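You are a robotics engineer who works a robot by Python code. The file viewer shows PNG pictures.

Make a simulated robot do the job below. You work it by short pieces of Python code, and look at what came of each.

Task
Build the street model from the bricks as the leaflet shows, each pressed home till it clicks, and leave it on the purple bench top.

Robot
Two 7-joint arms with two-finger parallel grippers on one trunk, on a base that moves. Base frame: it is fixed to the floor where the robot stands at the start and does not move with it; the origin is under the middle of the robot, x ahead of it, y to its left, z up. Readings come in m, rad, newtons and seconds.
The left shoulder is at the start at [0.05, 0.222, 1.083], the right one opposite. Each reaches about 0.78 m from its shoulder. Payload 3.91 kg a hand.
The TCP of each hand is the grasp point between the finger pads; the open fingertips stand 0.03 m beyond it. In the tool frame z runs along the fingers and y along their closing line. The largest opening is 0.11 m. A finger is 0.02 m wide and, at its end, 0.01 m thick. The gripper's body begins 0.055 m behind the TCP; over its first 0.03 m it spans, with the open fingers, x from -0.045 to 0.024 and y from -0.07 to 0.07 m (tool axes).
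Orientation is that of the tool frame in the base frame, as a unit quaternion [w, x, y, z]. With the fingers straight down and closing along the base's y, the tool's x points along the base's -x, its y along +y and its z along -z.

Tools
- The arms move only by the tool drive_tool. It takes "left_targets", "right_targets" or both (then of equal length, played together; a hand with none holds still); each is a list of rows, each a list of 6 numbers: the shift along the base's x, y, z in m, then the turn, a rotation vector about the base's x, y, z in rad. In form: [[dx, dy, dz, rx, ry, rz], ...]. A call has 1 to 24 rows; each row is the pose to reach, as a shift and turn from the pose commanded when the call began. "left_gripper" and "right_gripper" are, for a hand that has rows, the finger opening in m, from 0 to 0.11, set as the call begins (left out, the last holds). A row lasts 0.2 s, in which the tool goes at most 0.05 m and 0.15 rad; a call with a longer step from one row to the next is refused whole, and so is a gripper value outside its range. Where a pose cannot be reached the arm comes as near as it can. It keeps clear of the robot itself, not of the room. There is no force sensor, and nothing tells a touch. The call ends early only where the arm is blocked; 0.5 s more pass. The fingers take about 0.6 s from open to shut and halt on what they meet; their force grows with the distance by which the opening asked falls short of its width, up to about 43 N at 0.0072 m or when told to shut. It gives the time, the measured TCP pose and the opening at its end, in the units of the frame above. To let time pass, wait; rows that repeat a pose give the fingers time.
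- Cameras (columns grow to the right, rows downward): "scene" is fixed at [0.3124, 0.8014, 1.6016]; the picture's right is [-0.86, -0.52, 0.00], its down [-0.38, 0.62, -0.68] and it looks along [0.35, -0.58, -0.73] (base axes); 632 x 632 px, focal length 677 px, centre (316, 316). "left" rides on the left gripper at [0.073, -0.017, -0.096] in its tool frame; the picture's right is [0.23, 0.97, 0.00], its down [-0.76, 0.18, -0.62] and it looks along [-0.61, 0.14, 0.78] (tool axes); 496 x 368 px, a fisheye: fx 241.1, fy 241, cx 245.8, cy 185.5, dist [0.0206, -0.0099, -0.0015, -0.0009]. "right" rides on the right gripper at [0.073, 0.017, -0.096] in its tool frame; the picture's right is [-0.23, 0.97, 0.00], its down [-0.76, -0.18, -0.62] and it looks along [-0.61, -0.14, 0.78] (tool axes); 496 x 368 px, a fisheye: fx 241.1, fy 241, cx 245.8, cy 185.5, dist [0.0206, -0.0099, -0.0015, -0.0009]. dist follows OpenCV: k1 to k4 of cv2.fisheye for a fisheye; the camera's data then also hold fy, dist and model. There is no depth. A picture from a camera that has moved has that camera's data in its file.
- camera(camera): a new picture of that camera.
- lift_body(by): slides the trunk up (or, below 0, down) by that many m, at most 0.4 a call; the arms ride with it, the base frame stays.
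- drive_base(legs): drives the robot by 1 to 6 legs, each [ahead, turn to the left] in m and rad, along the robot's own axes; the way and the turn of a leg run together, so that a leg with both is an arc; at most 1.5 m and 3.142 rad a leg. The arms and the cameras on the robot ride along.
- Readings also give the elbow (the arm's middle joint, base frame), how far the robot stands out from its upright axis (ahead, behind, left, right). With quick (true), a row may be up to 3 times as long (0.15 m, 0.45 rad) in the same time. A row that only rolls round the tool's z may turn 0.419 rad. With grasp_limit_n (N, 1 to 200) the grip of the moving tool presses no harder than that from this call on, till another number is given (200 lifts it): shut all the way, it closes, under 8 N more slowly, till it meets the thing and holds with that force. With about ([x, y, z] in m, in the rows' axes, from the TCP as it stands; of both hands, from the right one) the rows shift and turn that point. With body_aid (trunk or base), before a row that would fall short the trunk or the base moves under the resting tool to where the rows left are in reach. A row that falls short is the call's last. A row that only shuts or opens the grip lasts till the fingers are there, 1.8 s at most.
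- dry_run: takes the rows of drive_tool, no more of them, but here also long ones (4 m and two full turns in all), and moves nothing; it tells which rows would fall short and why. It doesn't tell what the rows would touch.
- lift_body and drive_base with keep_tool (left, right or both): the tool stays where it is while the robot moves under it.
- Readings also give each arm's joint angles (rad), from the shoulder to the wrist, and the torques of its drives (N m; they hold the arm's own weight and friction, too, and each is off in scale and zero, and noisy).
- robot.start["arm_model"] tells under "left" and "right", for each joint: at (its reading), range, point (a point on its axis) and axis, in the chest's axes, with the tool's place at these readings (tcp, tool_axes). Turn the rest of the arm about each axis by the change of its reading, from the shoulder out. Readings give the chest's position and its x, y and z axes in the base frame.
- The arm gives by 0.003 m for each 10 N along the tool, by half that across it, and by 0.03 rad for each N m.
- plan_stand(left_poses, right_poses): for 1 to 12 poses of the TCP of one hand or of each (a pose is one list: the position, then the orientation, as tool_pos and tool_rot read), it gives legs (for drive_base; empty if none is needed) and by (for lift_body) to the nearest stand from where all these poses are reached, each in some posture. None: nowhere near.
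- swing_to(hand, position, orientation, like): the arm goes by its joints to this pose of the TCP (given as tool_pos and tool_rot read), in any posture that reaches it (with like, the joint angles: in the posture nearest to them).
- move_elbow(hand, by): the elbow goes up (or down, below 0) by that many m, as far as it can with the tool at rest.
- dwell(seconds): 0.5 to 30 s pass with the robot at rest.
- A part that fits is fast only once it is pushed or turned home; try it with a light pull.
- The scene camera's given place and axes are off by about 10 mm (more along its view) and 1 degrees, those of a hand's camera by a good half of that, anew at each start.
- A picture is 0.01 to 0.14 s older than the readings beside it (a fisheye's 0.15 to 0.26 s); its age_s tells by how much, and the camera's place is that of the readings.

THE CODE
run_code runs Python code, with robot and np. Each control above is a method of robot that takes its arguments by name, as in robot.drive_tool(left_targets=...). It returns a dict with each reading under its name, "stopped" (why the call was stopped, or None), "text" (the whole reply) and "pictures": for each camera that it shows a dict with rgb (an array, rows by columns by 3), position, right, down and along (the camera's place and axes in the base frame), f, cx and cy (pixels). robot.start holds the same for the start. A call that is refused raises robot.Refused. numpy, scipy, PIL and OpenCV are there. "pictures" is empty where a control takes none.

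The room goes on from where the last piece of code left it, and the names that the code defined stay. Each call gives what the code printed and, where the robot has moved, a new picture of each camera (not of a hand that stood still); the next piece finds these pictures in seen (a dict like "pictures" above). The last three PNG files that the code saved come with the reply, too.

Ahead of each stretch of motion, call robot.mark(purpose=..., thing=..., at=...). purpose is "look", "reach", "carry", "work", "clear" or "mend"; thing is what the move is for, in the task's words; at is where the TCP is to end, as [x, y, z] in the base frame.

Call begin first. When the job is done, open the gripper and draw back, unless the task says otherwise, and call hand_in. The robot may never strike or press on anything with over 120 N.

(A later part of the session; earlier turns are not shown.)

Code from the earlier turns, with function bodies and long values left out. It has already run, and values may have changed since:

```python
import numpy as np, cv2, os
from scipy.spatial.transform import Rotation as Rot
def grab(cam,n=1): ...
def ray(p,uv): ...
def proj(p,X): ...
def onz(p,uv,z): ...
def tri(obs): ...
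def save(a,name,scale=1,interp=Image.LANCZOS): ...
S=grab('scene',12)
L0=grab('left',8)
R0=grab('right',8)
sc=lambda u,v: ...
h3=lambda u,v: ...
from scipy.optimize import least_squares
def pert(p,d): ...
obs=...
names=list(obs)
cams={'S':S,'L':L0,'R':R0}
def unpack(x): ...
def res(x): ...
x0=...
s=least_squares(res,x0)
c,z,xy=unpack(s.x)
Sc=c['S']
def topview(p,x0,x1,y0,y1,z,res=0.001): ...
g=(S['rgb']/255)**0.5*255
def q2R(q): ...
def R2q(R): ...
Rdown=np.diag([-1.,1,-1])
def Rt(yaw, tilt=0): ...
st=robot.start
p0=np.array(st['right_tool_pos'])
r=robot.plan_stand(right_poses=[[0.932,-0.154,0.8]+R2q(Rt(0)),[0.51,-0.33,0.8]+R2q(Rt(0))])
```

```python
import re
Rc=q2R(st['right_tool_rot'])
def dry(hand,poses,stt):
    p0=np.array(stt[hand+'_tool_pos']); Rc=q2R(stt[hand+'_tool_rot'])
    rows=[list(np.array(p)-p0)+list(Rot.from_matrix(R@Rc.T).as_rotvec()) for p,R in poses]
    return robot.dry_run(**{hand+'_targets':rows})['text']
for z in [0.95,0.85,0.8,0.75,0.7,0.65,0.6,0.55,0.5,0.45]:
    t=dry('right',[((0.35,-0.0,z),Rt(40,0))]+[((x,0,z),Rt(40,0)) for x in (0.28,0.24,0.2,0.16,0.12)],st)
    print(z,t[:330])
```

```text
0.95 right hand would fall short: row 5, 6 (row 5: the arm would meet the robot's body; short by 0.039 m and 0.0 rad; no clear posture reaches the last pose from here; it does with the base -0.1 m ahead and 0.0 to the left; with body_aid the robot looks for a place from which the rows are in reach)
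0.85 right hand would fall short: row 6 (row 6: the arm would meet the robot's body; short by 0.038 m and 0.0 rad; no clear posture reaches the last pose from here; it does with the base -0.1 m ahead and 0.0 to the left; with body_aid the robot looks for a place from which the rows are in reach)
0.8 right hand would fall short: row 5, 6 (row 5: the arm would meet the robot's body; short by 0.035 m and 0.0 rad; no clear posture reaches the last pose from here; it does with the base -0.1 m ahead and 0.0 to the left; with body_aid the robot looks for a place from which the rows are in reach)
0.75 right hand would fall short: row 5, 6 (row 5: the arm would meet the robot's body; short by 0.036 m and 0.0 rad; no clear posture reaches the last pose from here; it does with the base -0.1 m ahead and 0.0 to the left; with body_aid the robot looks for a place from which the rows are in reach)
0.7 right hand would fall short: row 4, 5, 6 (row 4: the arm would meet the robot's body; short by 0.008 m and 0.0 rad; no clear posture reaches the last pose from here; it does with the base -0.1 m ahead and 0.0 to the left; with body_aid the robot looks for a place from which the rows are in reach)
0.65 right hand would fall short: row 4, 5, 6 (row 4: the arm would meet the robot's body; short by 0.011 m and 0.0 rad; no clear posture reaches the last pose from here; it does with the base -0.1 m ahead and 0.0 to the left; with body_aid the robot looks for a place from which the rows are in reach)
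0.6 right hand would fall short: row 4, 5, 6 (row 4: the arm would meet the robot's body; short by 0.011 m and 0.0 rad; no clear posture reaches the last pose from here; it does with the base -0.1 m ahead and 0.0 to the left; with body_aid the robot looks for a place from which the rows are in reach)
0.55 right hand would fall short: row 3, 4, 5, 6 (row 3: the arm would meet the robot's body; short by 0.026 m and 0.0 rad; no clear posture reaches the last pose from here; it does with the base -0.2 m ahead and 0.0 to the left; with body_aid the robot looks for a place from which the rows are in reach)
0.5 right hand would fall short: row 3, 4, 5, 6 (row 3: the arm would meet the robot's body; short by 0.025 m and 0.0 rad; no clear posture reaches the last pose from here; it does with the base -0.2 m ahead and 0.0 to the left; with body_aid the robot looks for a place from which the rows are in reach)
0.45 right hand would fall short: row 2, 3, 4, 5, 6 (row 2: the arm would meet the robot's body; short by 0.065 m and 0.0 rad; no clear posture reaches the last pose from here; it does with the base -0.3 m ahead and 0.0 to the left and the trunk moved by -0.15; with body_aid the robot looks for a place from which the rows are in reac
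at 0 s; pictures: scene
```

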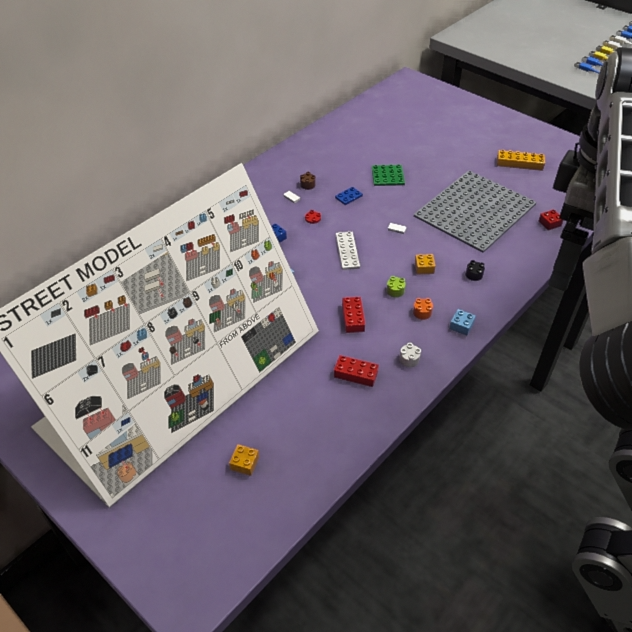

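```python
AM=robot.start['arm_model']
def rod(a,t):
    K=np.array([[0,-a[2],a[1]],[a[2],0,-a[0]],[-a[1],a[0],0]]); return np.eye(3)+np.sin(t)*K+(1-np.cos(t))*K@K
def fk(h,q):
    m=AM[h]; R=np.eye(3); t=np.zeros(3); ax=[];pt=[]
    for i in range(7):
        a=np.array(m['axis'][i]); a=a/np.linalg.norm(a); p=np.array(m['point'][i])
        ax.append(R@a); pt.append(R@p+t)
        Ri=rod(a,q[i]-m['at'][i]); t=R@(p-Ri@p)+t; R=R@Ri
    return R@np.array(m['tcp'])+t, R@np.array(m['tool_axes']).T, np.array(ax), np.array(pt)
def ik(h,p,R,q0,it=80):
    q=np.array(q0,float); lim=np.array(AM[h]['range'])
    for k in range(it):
        P_,R_,ax,pt=fk(h,q)
        e=np.r_[p-P_,0.3*Rot.from_matrix(R@R_.T).as_rotvec()]
        if np.linalg.norm(e)<2e-4: break
        J=np.vstack([np.cross(ax,P_-pt).T,0.3*ax.T])
        for rep in range(2):
            dq=J.T@np.linalg.solve(J@J.T+1e-4*np.eye(6),e)
            bad=((q<=lim[:,0]+0.021)&(dq<0))|((q>=lim[:,1]-0.021)&(dq>0))
            if not bad.any(): break
            J[:,bad]=0
        dq*=min(1,0.3/np.abs(dq).max()); q=np.clip(q+dq,lim[:,0]+0.02,lim[:,1]-0.02)
    return q,np.linalg.norm(e),pt
A=np.radians(-10.5); U=np.array([np.cos(A),np.sin(A)]); V=np.array([-np.sin(A),np.cos(A)])
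uv2xy=lambda u,v:u*U+v*V
items={'yel2':(.663,.439),'yel1':(.62,-.052),'red24a':(.6065,.221),'red24b':(.668,.121),'tile1':(.711,-.121),'tile2':(.936,-.099),'yel26':(.588,-.447),'red22':(.469,-.287),'lblue':(.508,.043),'lblue2':(.823,.1),'white26':(.76,-.017),'slope1':(.4585,-.421),'redR':(.866,-.067),'black':(.537,-.081),'brown':(.932,-.154),'whiteR':(.55,.152),'green':(.804,-.263),'orange':(.5755,.05),'lime':(.638,.027),'blue23':(.84,-.161),
'pNL':(.56,-.16),'pNR':(.53,-.315),'pFR':(.655,-.34),'pFL':(.68,-.185)}
def reach(h,base,xy,z,yaw,zc=1.084,tilt=0):
    Rb=Rot.from_euler('z',base[2],degrees=True).as_matrix()
    p=Rb.T@(np.array([xy[0],xy[1],z])-[base[0],base[1],zc]); R=Rb.T@Rt(yaw,tilt)
    q0=np.array(AM[h]['at']); q0[6]=0
    q,e,pt=ik(h,p,R,q0); return q,e,pt
for (u0,v0,hd,zc) in [(0.26,-0.10,-25,1.084),(0.26,-0.12,-25,1.03)]:
    base=(*uv2xy(u0,v0),hd-10.5); print(base,zc)
    for n,xy in items.items():
        q,e,pt=reach('left',base,xy,0.796,120,zc); q2,e2,pt2=reach('right',base,xy,0.796,-120,zc)
        print('  ',n,'L',round(e,3),q.round(2),'elbow z',round(pt[3][2]+zc,2),'R',round(e2,3))
```

```text
(np.float64(0.23742272341741344), np.float64(-0.1457067273843538), -35.5) 1.084
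   yel2 L 0.0 [ 1.96  2.27 -1.84  1.16 -1.81  1.5  -1.5 ] elbow z 1.01 R 0.768
   yel1 L 0.0 [ 1.43  1.5  -1.88  2.43 -1.93  1.29  0.56] elbow z 1.07 R 0.19
   red24a L 0.0 [ 1.68  2.5  -1.96  2.17 -1.83  1.36 -0.72] elbow z 1.05 R 0.554
   red24b L 0.0 [ 1.56  2.07 -1.94  2.2  -1.8   1.26 -0.26] elbow z 1.08 R 0.33
   tile1 L 0.0 [ 1.46  1.2  -1.79  2.03 -1.75  1.3   0.43] elbow z 1.07 R 0.154
   tile2 L 0.0 [ 1.42  0.84 -1.66  0.87 -1.51  1.34 -0.4 ] elbow z 1.05 R 0.318
   yel26 L 0.0 [ 1.49  0.04 -1.79  1.25 -1.58  1.33  0.8 ] elbow z 1.05 R 0.0
   red22 L 0.0 [ 1.54  0.28 -1.91  2.14 -1.79  1.3   1.47] elbow z 1.07 R 0.0
   lblue L 0.071 [ 0.86  1.92 -1.75  2.49 -2.05  0.88  0.25] elbow z 1.14 R 0.248
   lblue2 L 0.0 [ 1.53  1.6  -1.85  1.6  -1.58  1.25 -0.43] elbow z 1.08 R 0.415
   white26 L 0.0 [ 1.47  1.47 -1.8   1.93 -1.7   1.27  0.05] elbow z 1.07 R 0.309
   slope1 L 0.0 [ 1.53 -0.07 -1.86  1.58 -1.61  1.29  1.23] elbow z 1.07 R 0.0
   redR L 0.0 [ 1.45  1.13 -1.72  1.39 -1.58  1.3  -0.16] elbow z 1.06 R 0.308
   black L 0.035 [ 1.08  1.23 -1.61  2.49 -2.02  1.42  0.87] elbow z 1.03 R 0.06
   brown L 0.0 [ 1.42  0.7  -1.65  0.77 -1.53  1.36 -0.35] elbow z 1.05 R 0.266
   whiteR L 0.0 [ 1.5   2.55 -2.04  2.49 -1.95  1.22 -0.43] elbow z 1.09 R 0.355
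   green L 0.0 [ 1.45  0.66 -1.71  1.31 -1.61  1.34  0.23] elbow z 1.05 R 0.092
   orange L 0.022 [ 1.27  1.97 -1.89  2.49 -1.96  1.13  0.16] elbow z 1.11 R 0.283
   lime L 0.0 [ 1.45  1.82 -1.91  2.39 -1.89  1.25  0.19] elbow z 1.08 R 0.25
   blue23 L 0.0 [ 1.45  0.93 -1.71  1.4  -1.6   1.32  0.05] elbow z 1.06 R 0.194
   pNL L 0.0 [ 1.47  0.95 -1.9   2.41 -1.93  1.34  1.09] elbow z 1.06 R 0.0
   pNR L 0.0 [ 1.53  0.36 -1.86  1.97 -1.73  1.3   1.21] elbow z 1.07 R 0.0
   pFR L 0.0 [ 1.49  0.45 -1.79  1.6  -1.65  1.32  0.74] elbow z 1.06 R 0.0
   pFL L 0.0 [ 1.48  0.98 -1.8   2.01 -1.76  1.32  0.64] elbow z 1.06 R 0.051
(np.float64(0.2337780129075705), np.float64(-0.1653718255356329), -35.5) 1.03
   yel2 L 0.0 [ 1.94  2.22 -1.66  1.08 -1.86  1.65 -1.57] elbow z 0.97 R 0.811
   yel1 L 0.0 [ 1.56  1.64 -1.78  2.49 -1.74  1.44  0.43] elbow z 1.03 R 0.21
   red24a L 0.0 [ 1.75  2.55 -1.75  2.15 -1.74  1.59 -0.81] elbow z 0.98 R 0.473
   red24b L 0.0 [ 1.68  2.17 -1.8   2.21 -1.7   1.5  -0.38] elbow z 1.01 R 0.433
   tile1 L 0.0 [ 1.57  1.3  -1.73  2.09 -1.65  1.43  0.37] elbow z 1.03 R 0.185
   tile2 L 0.0 [ 1.52  0.92 -1.65  0.93 -1.53  1.46 -0.41] elbow z 1.02 R 0.33
   yel26 L 0.0 [ 1.6   0.13 -1.76  1.4  -1.51  1.4   0.84] elbow z 1.03 R 0.0
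   red22 L 0.0 [ 1.67  0.36 -1.83  2.27 -1.64  1.34  1.47] elbow z 1.05 R 0.0
   lblue L 0.084 [ 1.23  2.25 -1.73  2.49 -1.63  1.18 -0.22] elbow z 1.08 R 0.179
   lblue2 L 0.0 [ 1.63  1.66 -1.77  1.6  -1.58  1.43 -0.49] elbow z 1.03 R 0.48
   white26 L 0.0 [ 1.58  1.56 -1.73  1.96 -1.63  1.43 -0.02] elbow z 1.03 R 0.322
   slope1 L 0.0 [ 1.66  0.   -1.8   1.71 -1.51  1.33  1.27] elbow z 1.05 R 0.0
   redR L 0.0 [ 1.55  1.2  -1.69  1.43 -1.56  1.43 -0.2 ] elbow z 1.02 R 0.319
   black L 0.058 [ 1.14  1.35 -1.39  2.49 -1.72  1.53  0.71] elbow z 1.0 R 0.135
   brown L 0.0 [ 1.52  0.78 -1.64  0.86 -1.53  1.46 -0.35] elbow z 1.02 R 0.265
   whiteR L 0.001 [ 0.49  2.55 -1.57  2.49 -1.46  0.49 -0.55] elbow z 1.24 R 0.419
   green L 0.0 [ 1.55  0.75 -1.69  1.4  -1.56  1.44  0.23] elbow z 1.02 R 0.108
   orange L 0.031 [ 1.45  2.16 -1.74  2.49 -1.69  1.37 -0.09] elbow z 1.04 R 0.356
   lime L 0.0 [ 1.59  1.96 -1.79  2.43 -1.72  1.45  0.05] elbow z 1.02 R 0.3
   blue23 L 0.0 [ 1.55  1.01 -1.68  1.46 -1.57  1.44  0.03] elbow z 1.02 R 0.223
   pNL L 0.005 [ 1.56  1.07 -1.77  2.49 -1.74  1.45  1.01] elbow z 1.02 R 0.002
   pNR L 0.0 [ 1.64  0.44 -1.8   2.08 -1.61  1.36  1.21] elbow z 1.05 R 0.0
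   pFR L 0.0 [ 1.6   0.53 -1.75  1.71 -1.57  1.41  0.75] elbow z 1.03 R 0.0
   pFL L 0.0 [ 1.59  1.08 -1.75  2.09 -1.65  1.43  0.59] elbow z 1.03 R 0.087
at 0 s; pictures: none, as the robot has not moved
```

```python
def gam(a,g=0.5): return np.clip(a/255,0,1)**g*255
ims=[gam(topview(c[k],-0.1,1.1,-1.0,0.9,0.0,0.0025),0.4) for k in 'SLR']
for im in ims:
    for (x,y,r) in [(0,0,0.293),(0.23,-0.185,0.293)]:
        cv2.circle(im,(int((0.9-y)/0.0025),int((1.1-x)/0.0025)),int(r/0.0025),(255,0,0),1)
save(np.vstack(ims),'floor.png')
print('legs',onz(Sc,(537,388),0),onz(Sc,(568,346),0),onz(c['R'],h3(530,200),0),onz(c['R'],h3(418,225),0),onz(c['L'],h3(970,320),0))
# leaflet: top right corner lies straight behind the bottom right one
BR=np.r_[xy[names.index('leafBR')] if False else [0.7043,0.1767],0.765]; BL=np.array([0.779,0.586,0.765])
e=(BL-BR)/np.linalg.norm(BL-BR); d=ray(Sc,(241.5,163))[0]
TR=Sc['position']+d*((BR-Sc['position'])@e)/(d@e); print('leaf top right',TR,np.linalg.norm(TR-BR),np.linalg.norm(BL-BR),TR[:2]@U,TR[:2]@V,BR[:2]@U,BR[:2]@V)
for tgt,yaw in [((0.25,-0.1),40),((0.25,-0.2),40)]:
  for z in [0.7,0.6]:
    ps=[((0.3,-0.25,z),Rt(40,0))]+[((tgt[0]*k,tgt[1]*k,z),Rt(40,0)) for k in (1.0,0.85,0.7,0.55,0.4)]
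    print(tgt,z,dry('right',ps,st)[:150])
```

```text
legs [[ 0.3971028  -0.53942722  0.        ]] [[ 0.36998297 -0.7437141   0.        ]] [[ 0.39069607 -0.53621173  0.        ]] [[ 0.36454142 -0.73289461  0.        ]] [[0.60543382 0.61949936 0.        ]]
leaf top right [0.84957408 0.1501865  1.02639001] 0.3002203562613208 0.4160607888277866 0.8079785697497689 0.3024941963574567 0.6603054140428308 0.30208962277067025
(0.25, -0.1) 0.7 right hand would fall short: row 4, 5, 6 (row 4: the arm would meet the robot's body; short by 0.034 m and 0.0 rad; no clear posture reaches the last 
(0.25, -0.1) 0.6 right hand would fall short: row 4, 5, 6 (row 4: the arm would meet the robot's body; short by 0.04 m and 0.0 rad; no clear posture reaches the last p
(0.25, -0.2) 0.7 right hand would fall short: row 4, 5, 6 (row 4: the arm would meet the robot's body; short by 0.041 m and 0.0 rad; no clear posture reaches the last 
(0.25, -0.2) 0.6 right hand would fall short: row 4, 5, 6 (row 4: the arm would meet the robot's body; short by 0.048 m and 0.0 rad; no clear posture reaches the last
at 0 s; pictures: scene, floor.png
```

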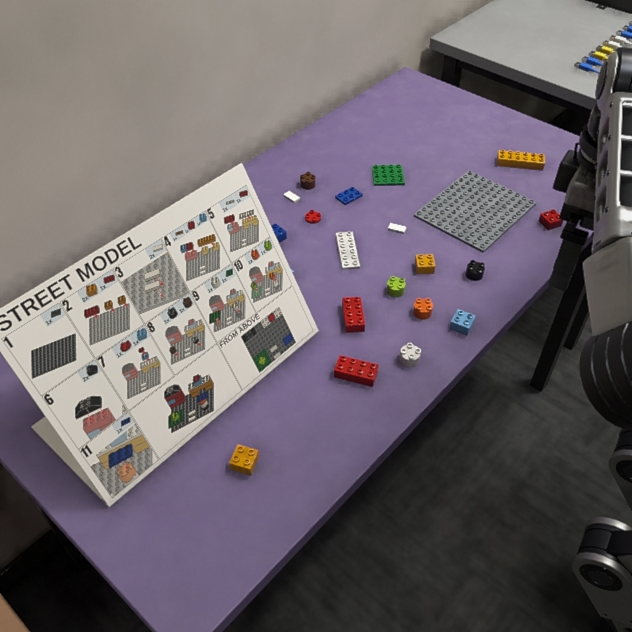

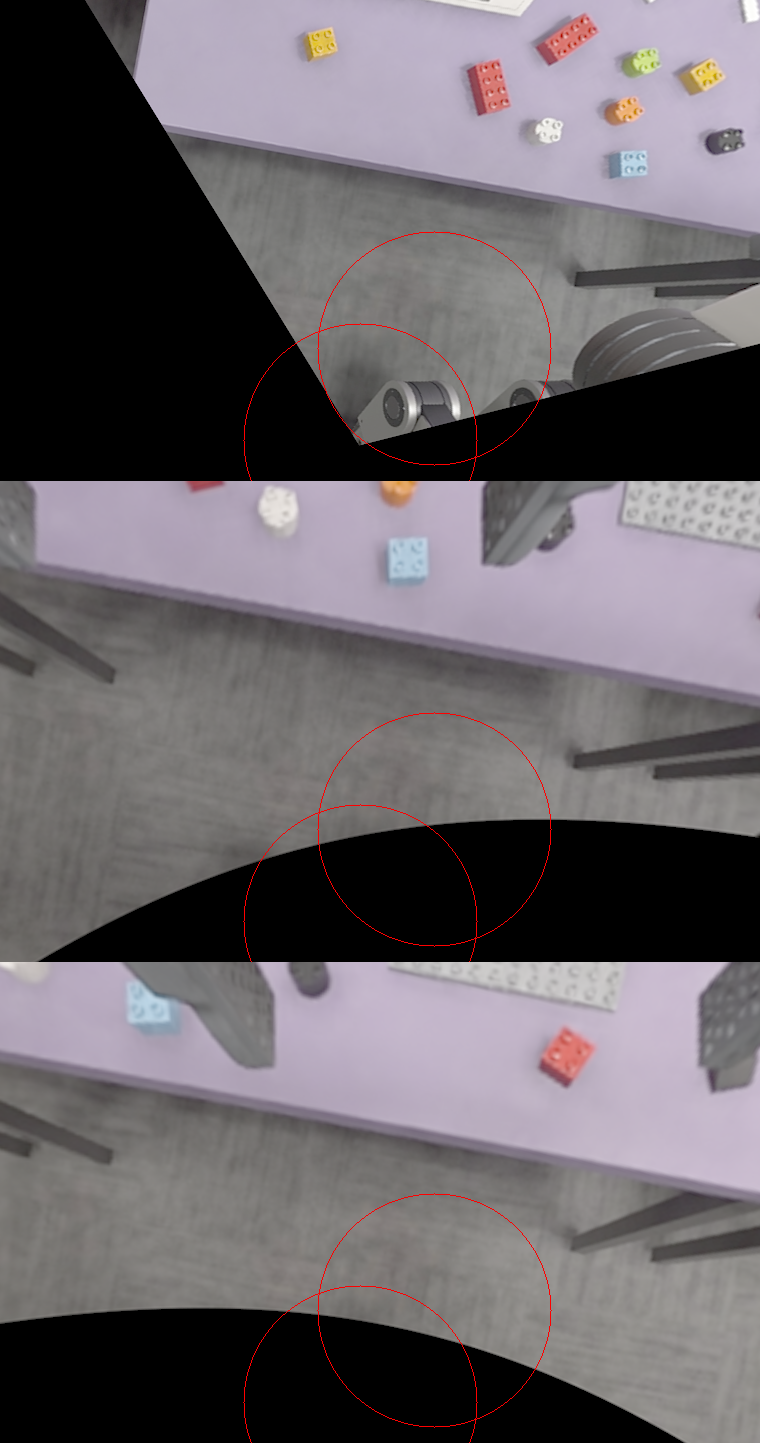

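```python
def best_margin(base,xy,z,zc,h='left'):
    # spherical shoulder / wrist model, scan of the elbow's swivel
    m=AM[h]; sh=np.array(m['point'][1]); el=np.array(m['point'][3]); wr=np.array(m['point'][5])
    l1=np.linalg.norm(el-sh); l2=np.linalg.norm(wr-el)
    Rb=Rot.from_euler('z',base[2],degrees=True).as_matrix()
    w=Rb.T@(np.array([xy[0],xy[1],z+0.19])-[base[0],base[1],zc])-sh
    D=np.linalg.norm(w)
    if D>0.58: return (0.58-D)*10
    if D<0.195: return (D-0.195)*10
    a=(l1**2-l2**2+D*D)/(2*D); r=np.sqrt(l1**2-a*a); n=w/D
    o=np.cross([0,0,1],n); o/=np.linalg.norm(o); up=np.cross(n,o)
    best=-9
    for s_ in np.radians(np.arange(-20,61,5)):
        e=n*a+r*(np.cos(s_)*o+np.sin(s_)*up); f=(w-e)/l2
        q2=np.arctan2(e[1],np.hypot(e[0],e[2])*(1 if e[0]>0 else -1))%(2*np.pi); q2=q2 if q2<4.7 else q2-2*np.pi
        q6=np.arccos(-f[2])
        best=max(best,min(2.565-q2,q2+0.4,2.007-q6,(0.585-D)*10,(D-0.19)*10))
    return best
out=[]
for hd in (-20,-25,-30,-35,-40,-45):
  for us in (0.37,0.38,0.39,0.40,0.41):
    for vs in (0,0.03,0.06,0.09,0.12):
        t=np.radians(hd); u0=us-(0.05*np.cos(t)-0.222*np.sin(t)); v0=vs-(0.05*np.sin(t)+0.222*np.cos(t))
        if u0>0.245: continue
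        base=(*uv2xy(u0,v0),hd-10.5)
        mm={n:[min(best_margin(base,xy_,0.796,zc),best_margin(base,xy_,0.84,zc)) for zc in (1.06,1.13,1.22)] for n,xy_ in items.items()}
        out.append((min(max(v) for v in mm.values()),hd,us,vs,u0,v0,mm))
out.sort(key=lambda a:-a[0])
for o in out[:8]:
    print(np.round(o[:6],3),[[n for n,v in o[6].items() if v[i]<0.08] for i in range(3)])
```

```text
[  0.337 -35.      0.4     0.06    0.232  -0.093] [['red24a', 'lblue', 'black', 'whiteR', 'orange'], ['lblue', 'black'], ['tile2', 'brown']]
[  0.337 -40.      0.4     0.06    0.219  -0.078] [['red24a', 'lblue', 'black', 'whiteR', 'orange'], ['lblue', 'black'], ['tile2', 'brown']]
[ 3.32e-01 -3.50e+01  4.10e-01  3.00e-02  2.42e-01 -1.23e-01] [['red24a', 'lblue', 'black', 'whiteR', 'orange', 'pNL'], ['lblue', 'black'], ['yel2', 'tile2', 'brown']]
[ 3.02e-01 -3.50e+01  4.00e-01  3.00e-02  2.32e-01 -1.23e-01] [['red24a', 'lblue', 'black', 'whiteR'], ['lblue', 'black'], ['yel2', 'tile2', 'brown']]
[  0.298 -35.      0.41    0.06    0.242  -0.093] [['red24a', 'lblue', 'black', 'whiteR', 'orange'], ['lblue', 'black'], ['tile2', 'brown']]
[  0.298 -40.      0.41    0.06    0.229  -0.078] [['red24a', 'lblue', 'black', 'whiteR', 'orange'], ['lblue', 'black'], ['tile2', 'brown']]
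[ 2.93e-01 -4.00e+01  4.00e-01  3.00e-02  2.19e-01 -1.08e-01] [['red24a', 'lblue', 'black', 'whiteR', 'orange'], ['lblue', 'black'], ['yel2', 'tile2', 'brown']]
[  0.264 -45.      0.4     0.06    0.208  -0.062] [['red24a', 'lblue', 'black', 'whiteR', 'orange'], ['lblue', 'black', 'whiteR'], ['tile2', 'brown']]
at 0 s; pictures: none, as the robot has not moved
```

```python
robot.mark(purpose='reach',thing='bricks',at=[0.577,-0.308,1.087])
st=robot.drive_base(legs=[[0,np.radians(-19)],[0.19,np.radians(-20)]])
print(st['text'])
```

```text
t: 2.8
left_tool_pos: [0.5479, -0.2208, 1.0874]
left_tool_rot: [0.0, 0.333, 0.943, 0.0]
left_grip_width: 0.1099
left_joint angles: [1.976, 0.668, -1.41, 1.822, -1.143, 1.874, -1.895]
left_joint torques: [10.38, -0.22, 4.95, -1.11, -0.05, -0.08, -0.05]
left_elbow: [0.6249, 0.04, 1.1819]
right_tool_pos: [0.3183, -0.4638, 1.0494]
right_tool_rot: [0.001, 0.333, 0.943, 0.002]
right_grip_width: 0.1098
right_joint angles: [1.663, 0.855, -1.108, 2.035, -1.255, 2.011, -1.876]
right_joint torques: [8.18, -1.75, 3.86, -2.15, 0.0, -0.17, 0.02]
right_elbow: [0.096, -0.5887, 1.1102]
trunk travel left (down, up): [-0.325, 0.157]
robot x, y, heading: [0.166, -0.0896, -0.68]
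stands out: [0.424, 0.293, 0.454, 0.504]
chest position: [0.1652, -0.092, 1.0834]
chest axes: [[0.7786, -0.6276, -0.0001], [0.6276, 0.7786, 0.0001], [0.0, -0.0002, 1.0]]
at 3 s; pictures: scene, right, left
```

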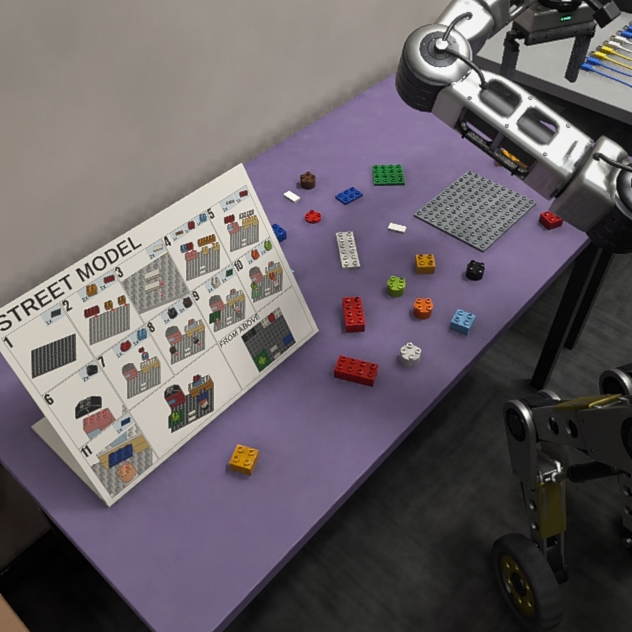

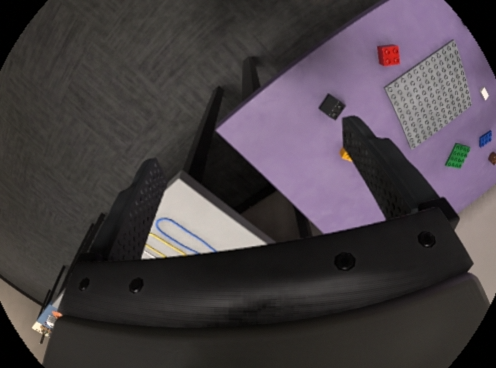

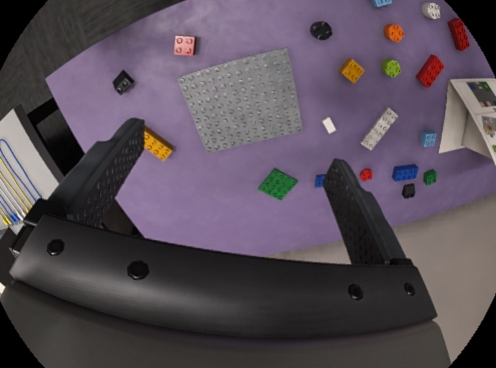

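```python
S1=grab('scene',3); L1=grab('left',6); R1=grab('right',6)
save(L1['rgb'][:240,240:],'L.png',5)
save(np.hstack([gam(S['rgb'][330:,470:],.6),gam(S1['rgb'][330:,470:],.6)]),'body.png',4)
L1c=pert(L1,s.x[6:12])
for n,uv in [('slope2',(409,191)),('greenR',(430,177)),('blue24',(405,173)),('lblue2',(429,139)),('redR',(366,175))]:
    X=onz(L1,uv,0.782)[0]; print(n,X.round(3),(X[:2]@U).round(3),(X[:2]@V).round(3))
def inrobot(p,pose):
    Rb=Rot.from_euler('z',pose[2]).as_matrix(); q=dict(p)
    q['position']=Rb.T@(p['position']-[pose[0],pose[1],0])
    for k in('right','down','along'): q[k]=Rb.T@p[k]
    return q
Sa=inrobot(Sc,[0,0,0]); Sb=inrobot(Sc,st['robot x, y, heading'])
print('left knee',tri([(Sa,(597,573)),(Sb,(516,421))]))
print('wheel',onz(Sb,(517,590),0.1))
```

```text
slope2 [0.967 0.043 0.782] 0.943 0.218
greenR [0.949 0.109 0.782] 0.913 0.28
blue24 [0.899 0.03  0.782] 0.879 0.194
lblue2 [0.828 0.102 0.782] 0.795 0.251
redR [ 0.859 -0.072  0.782] 0.858 0.086
left knee (array([0.15279344, 0.15610278, 0.44354215]), [array([ 0.3, -0.9]), array([-0.8,  0.5])])
wheel [[-0.05665407  0.19366558  0.1       ]]
at 3 s; pictures: L.png, body.png
```

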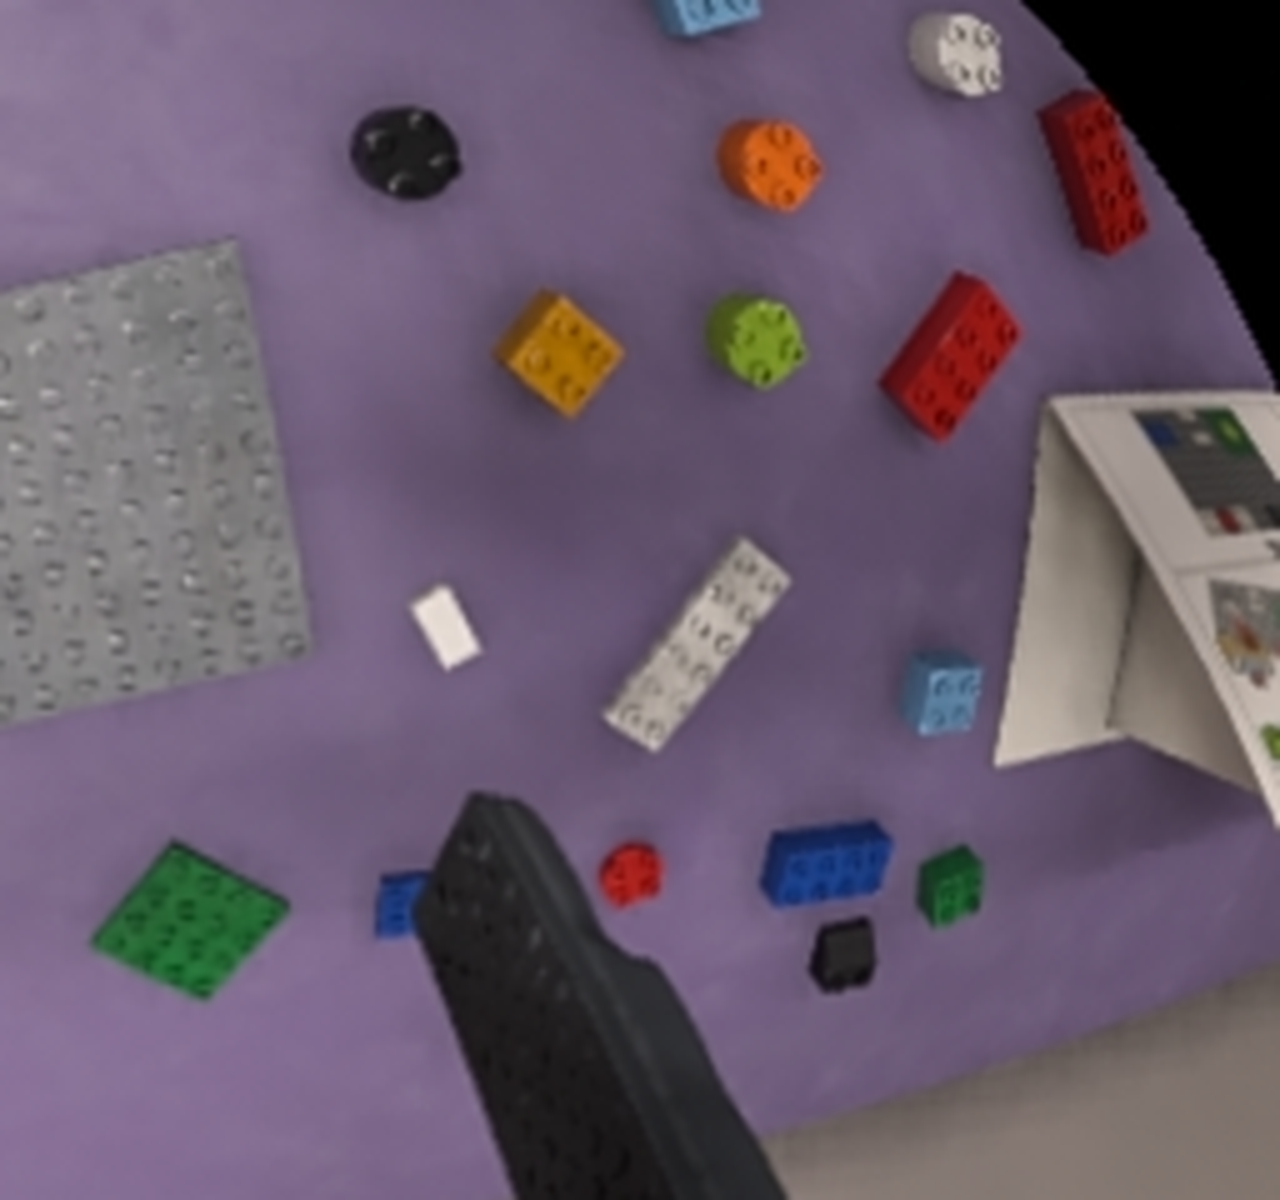

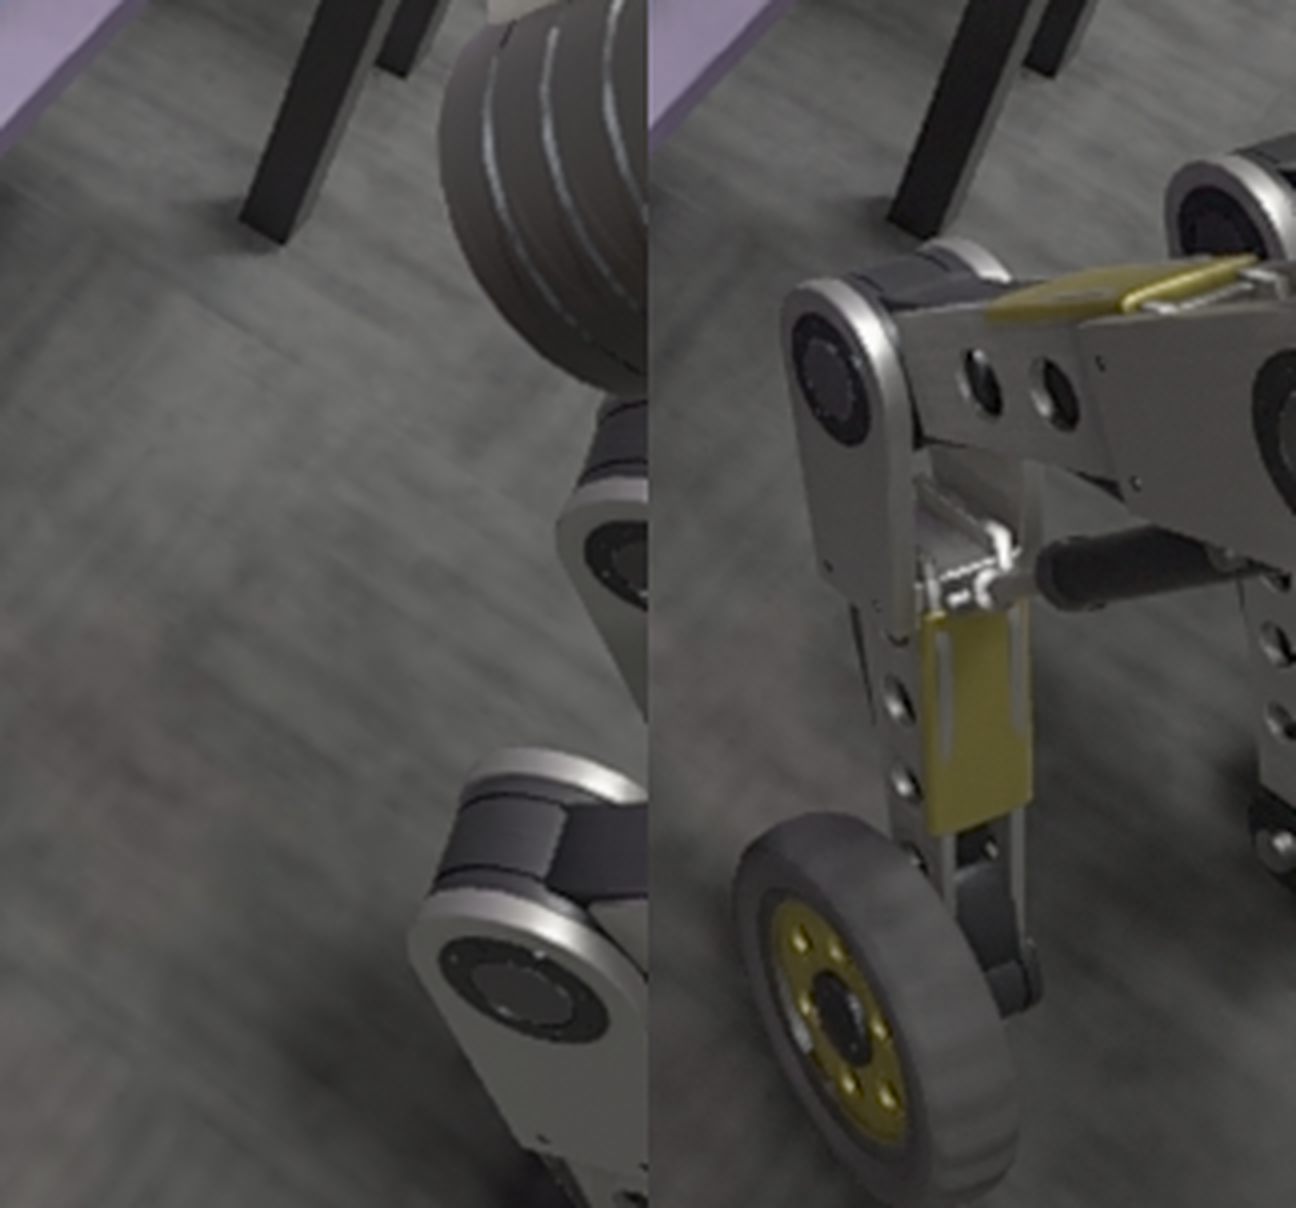

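```python
im=gam(S1['rgb'],.6).astype(np.uint8).copy(); im=cv2.copyMakeBorder(im,0,0,0,150,cv2.BORDER_CONSTANT); im=cv2.resize(im,None,fx=2,fy=2)
n=np.array([np.cos(np.radians(35)),np.sin(np.radians(35))]); tt=np.array([-n[1],n[0]])
for d,col in [(0.208,(255,0,0)),(0.17,(255,255,0)),(0.13,(0,255,0))]:
  for z in (0.765,0.72):
    pts_=np.array([[*(n*d+tt*k),z] for k in np.arange(-0.3,0.31,0.05)])
    uv=proj(Sb,pts_)*2
    cv2.polylines(im,[uv.astype(np.int32)],False,col,1)
    for q_ in uv: cv2.circle(im,tuple(q_.astype(int)),2,col,-1)
save(im[300:,800:],'body.png',1.3)
```

```text
at 3 s; pictures: body.png
```

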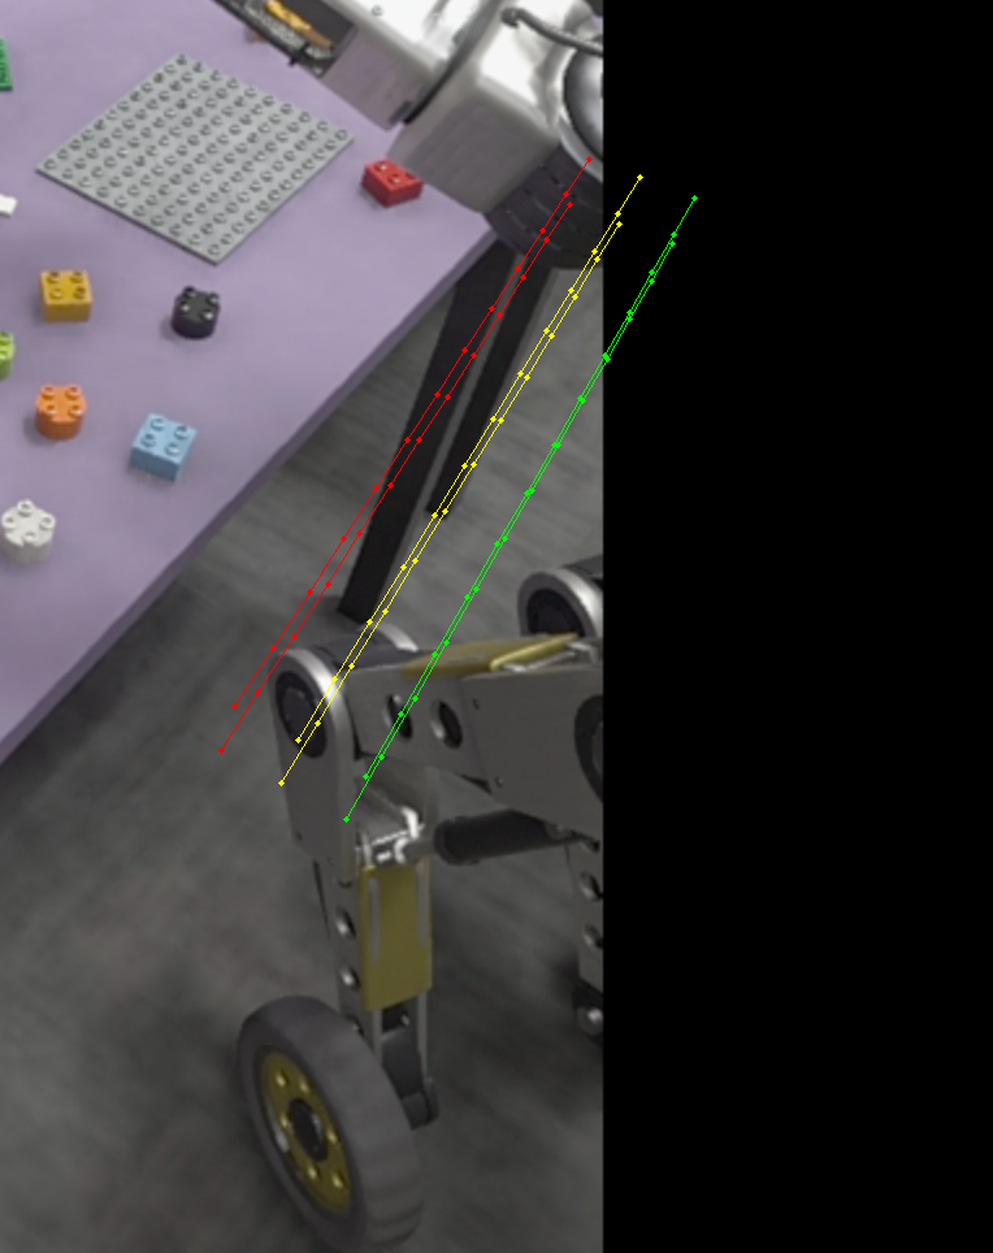

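```python
st1=st
st=robot.drive_base(legs=[[0.093,0.0]])
print(st['text'])
L2=grab('left',6); R2=grab('right',4); st2=st
save(L2['rgb'],'L.png',3)
```

```text
t: 4.2
left_tool_pos: [0.6197, -0.2793, 1.0873]
left_tool_rot: [0.0, 0.333, 0.943, 0.0]
left_grip_width: 0.1099
left_joint angles: [1.976, 0.668, -1.41, 1.822, -1.143, 1.874, -1.895]
left_joint torques: [10.75, -0.55, 5.12, -1.02, -0.02, -0.02, -0.11]
left_elbow: [0.6945, -0.0181, 1.1847]
right_tool_pos: [0.3908, -0.5227, 1.0495]
right_tool_rot: [0.0, 0.333, 0.943, 0.001]
right_grip_width: 0.1098
right_joint angles: [1.663, 0.855, -1.108, 2.035, -1.255, 2.011, -1.876]
right_joint torques: [7.86, -1.13, 3.93, -2.09, -0.01, -0.16, 0.03]
right_elbow: [0.1638, -0.6469, 1.1137]
trunk travel left (down, up): [-0.325, 0.157]
robot x, y, heading: [0.236, -0.1526, -0.675]
stands out: [0.424, 0.293, 0.454, 0.504]
chest position: [0.2372, -0.1492, 1.0834]
chest axes: [[0.7785, -0.6276, -0.0004], [0.6276, 0.7785, 0.0], [0.0003, -0.0002, 1.0]]
at 4 s; pictures: scene, right, left, L.png
```

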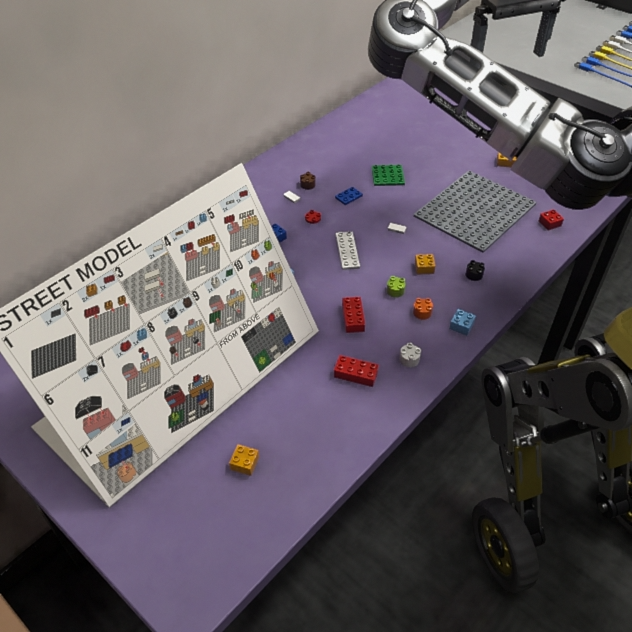

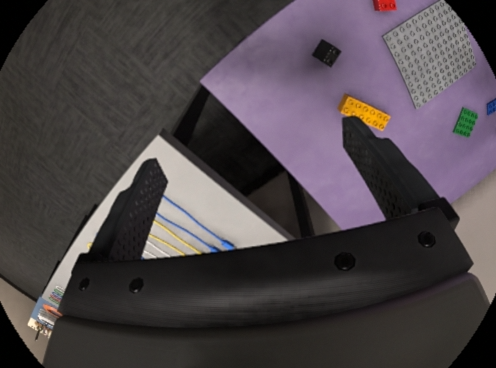

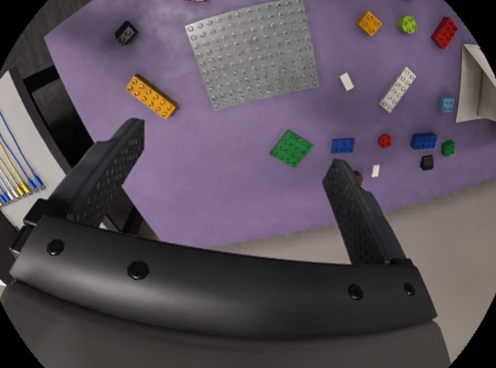

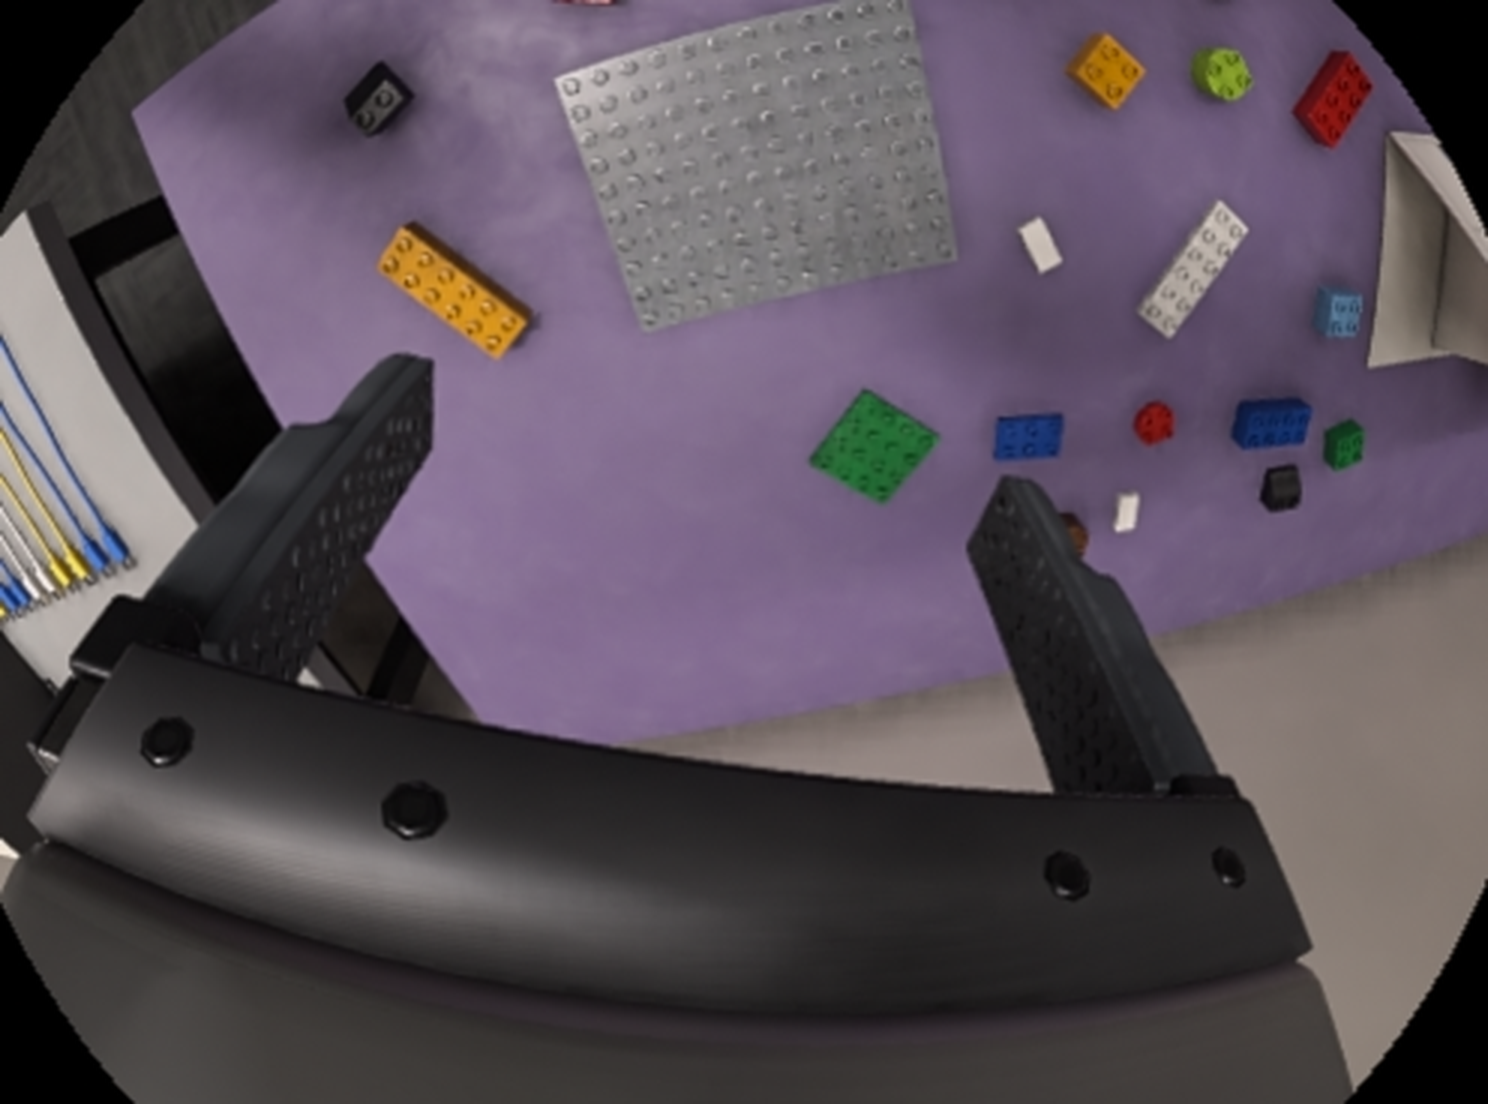

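```python
Sall=(S['rgb']*12+S1['rgb']*3)/15
src=np.float32([[-8,310],[242,163],[319,330],[110,506]]); dst=np.float32([[0,0],[1500,0],[1500,1060],[0,1060]])
H=cv2.getPerspectiveTransform(src,dst)
def panel(x0,y0,x1,y1,k,img=S['rgb']):
    M=np.array([[k,0,-x0*k],[0,k,-y0*k],[0,0,1]])@H
    return cv2.warpPerspective(img,M,(int((x1-x0)*k),int((y1-y0)*k)),flags=cv2.INTER_CUBIC)
save(np.hstack([gam(panel(1000,770,1340,1040,2.4),.7),gam(panel(400,750,780,1020,2.4),.7)]),'p1.png')
save(panel(580,430,1460,735,2.0),'p2.png')
save(panel(270,115,1160,430,2.0),'p3.png')
```

```text
at 4 s; pictures: p1.png, p2.png, p3.png
```

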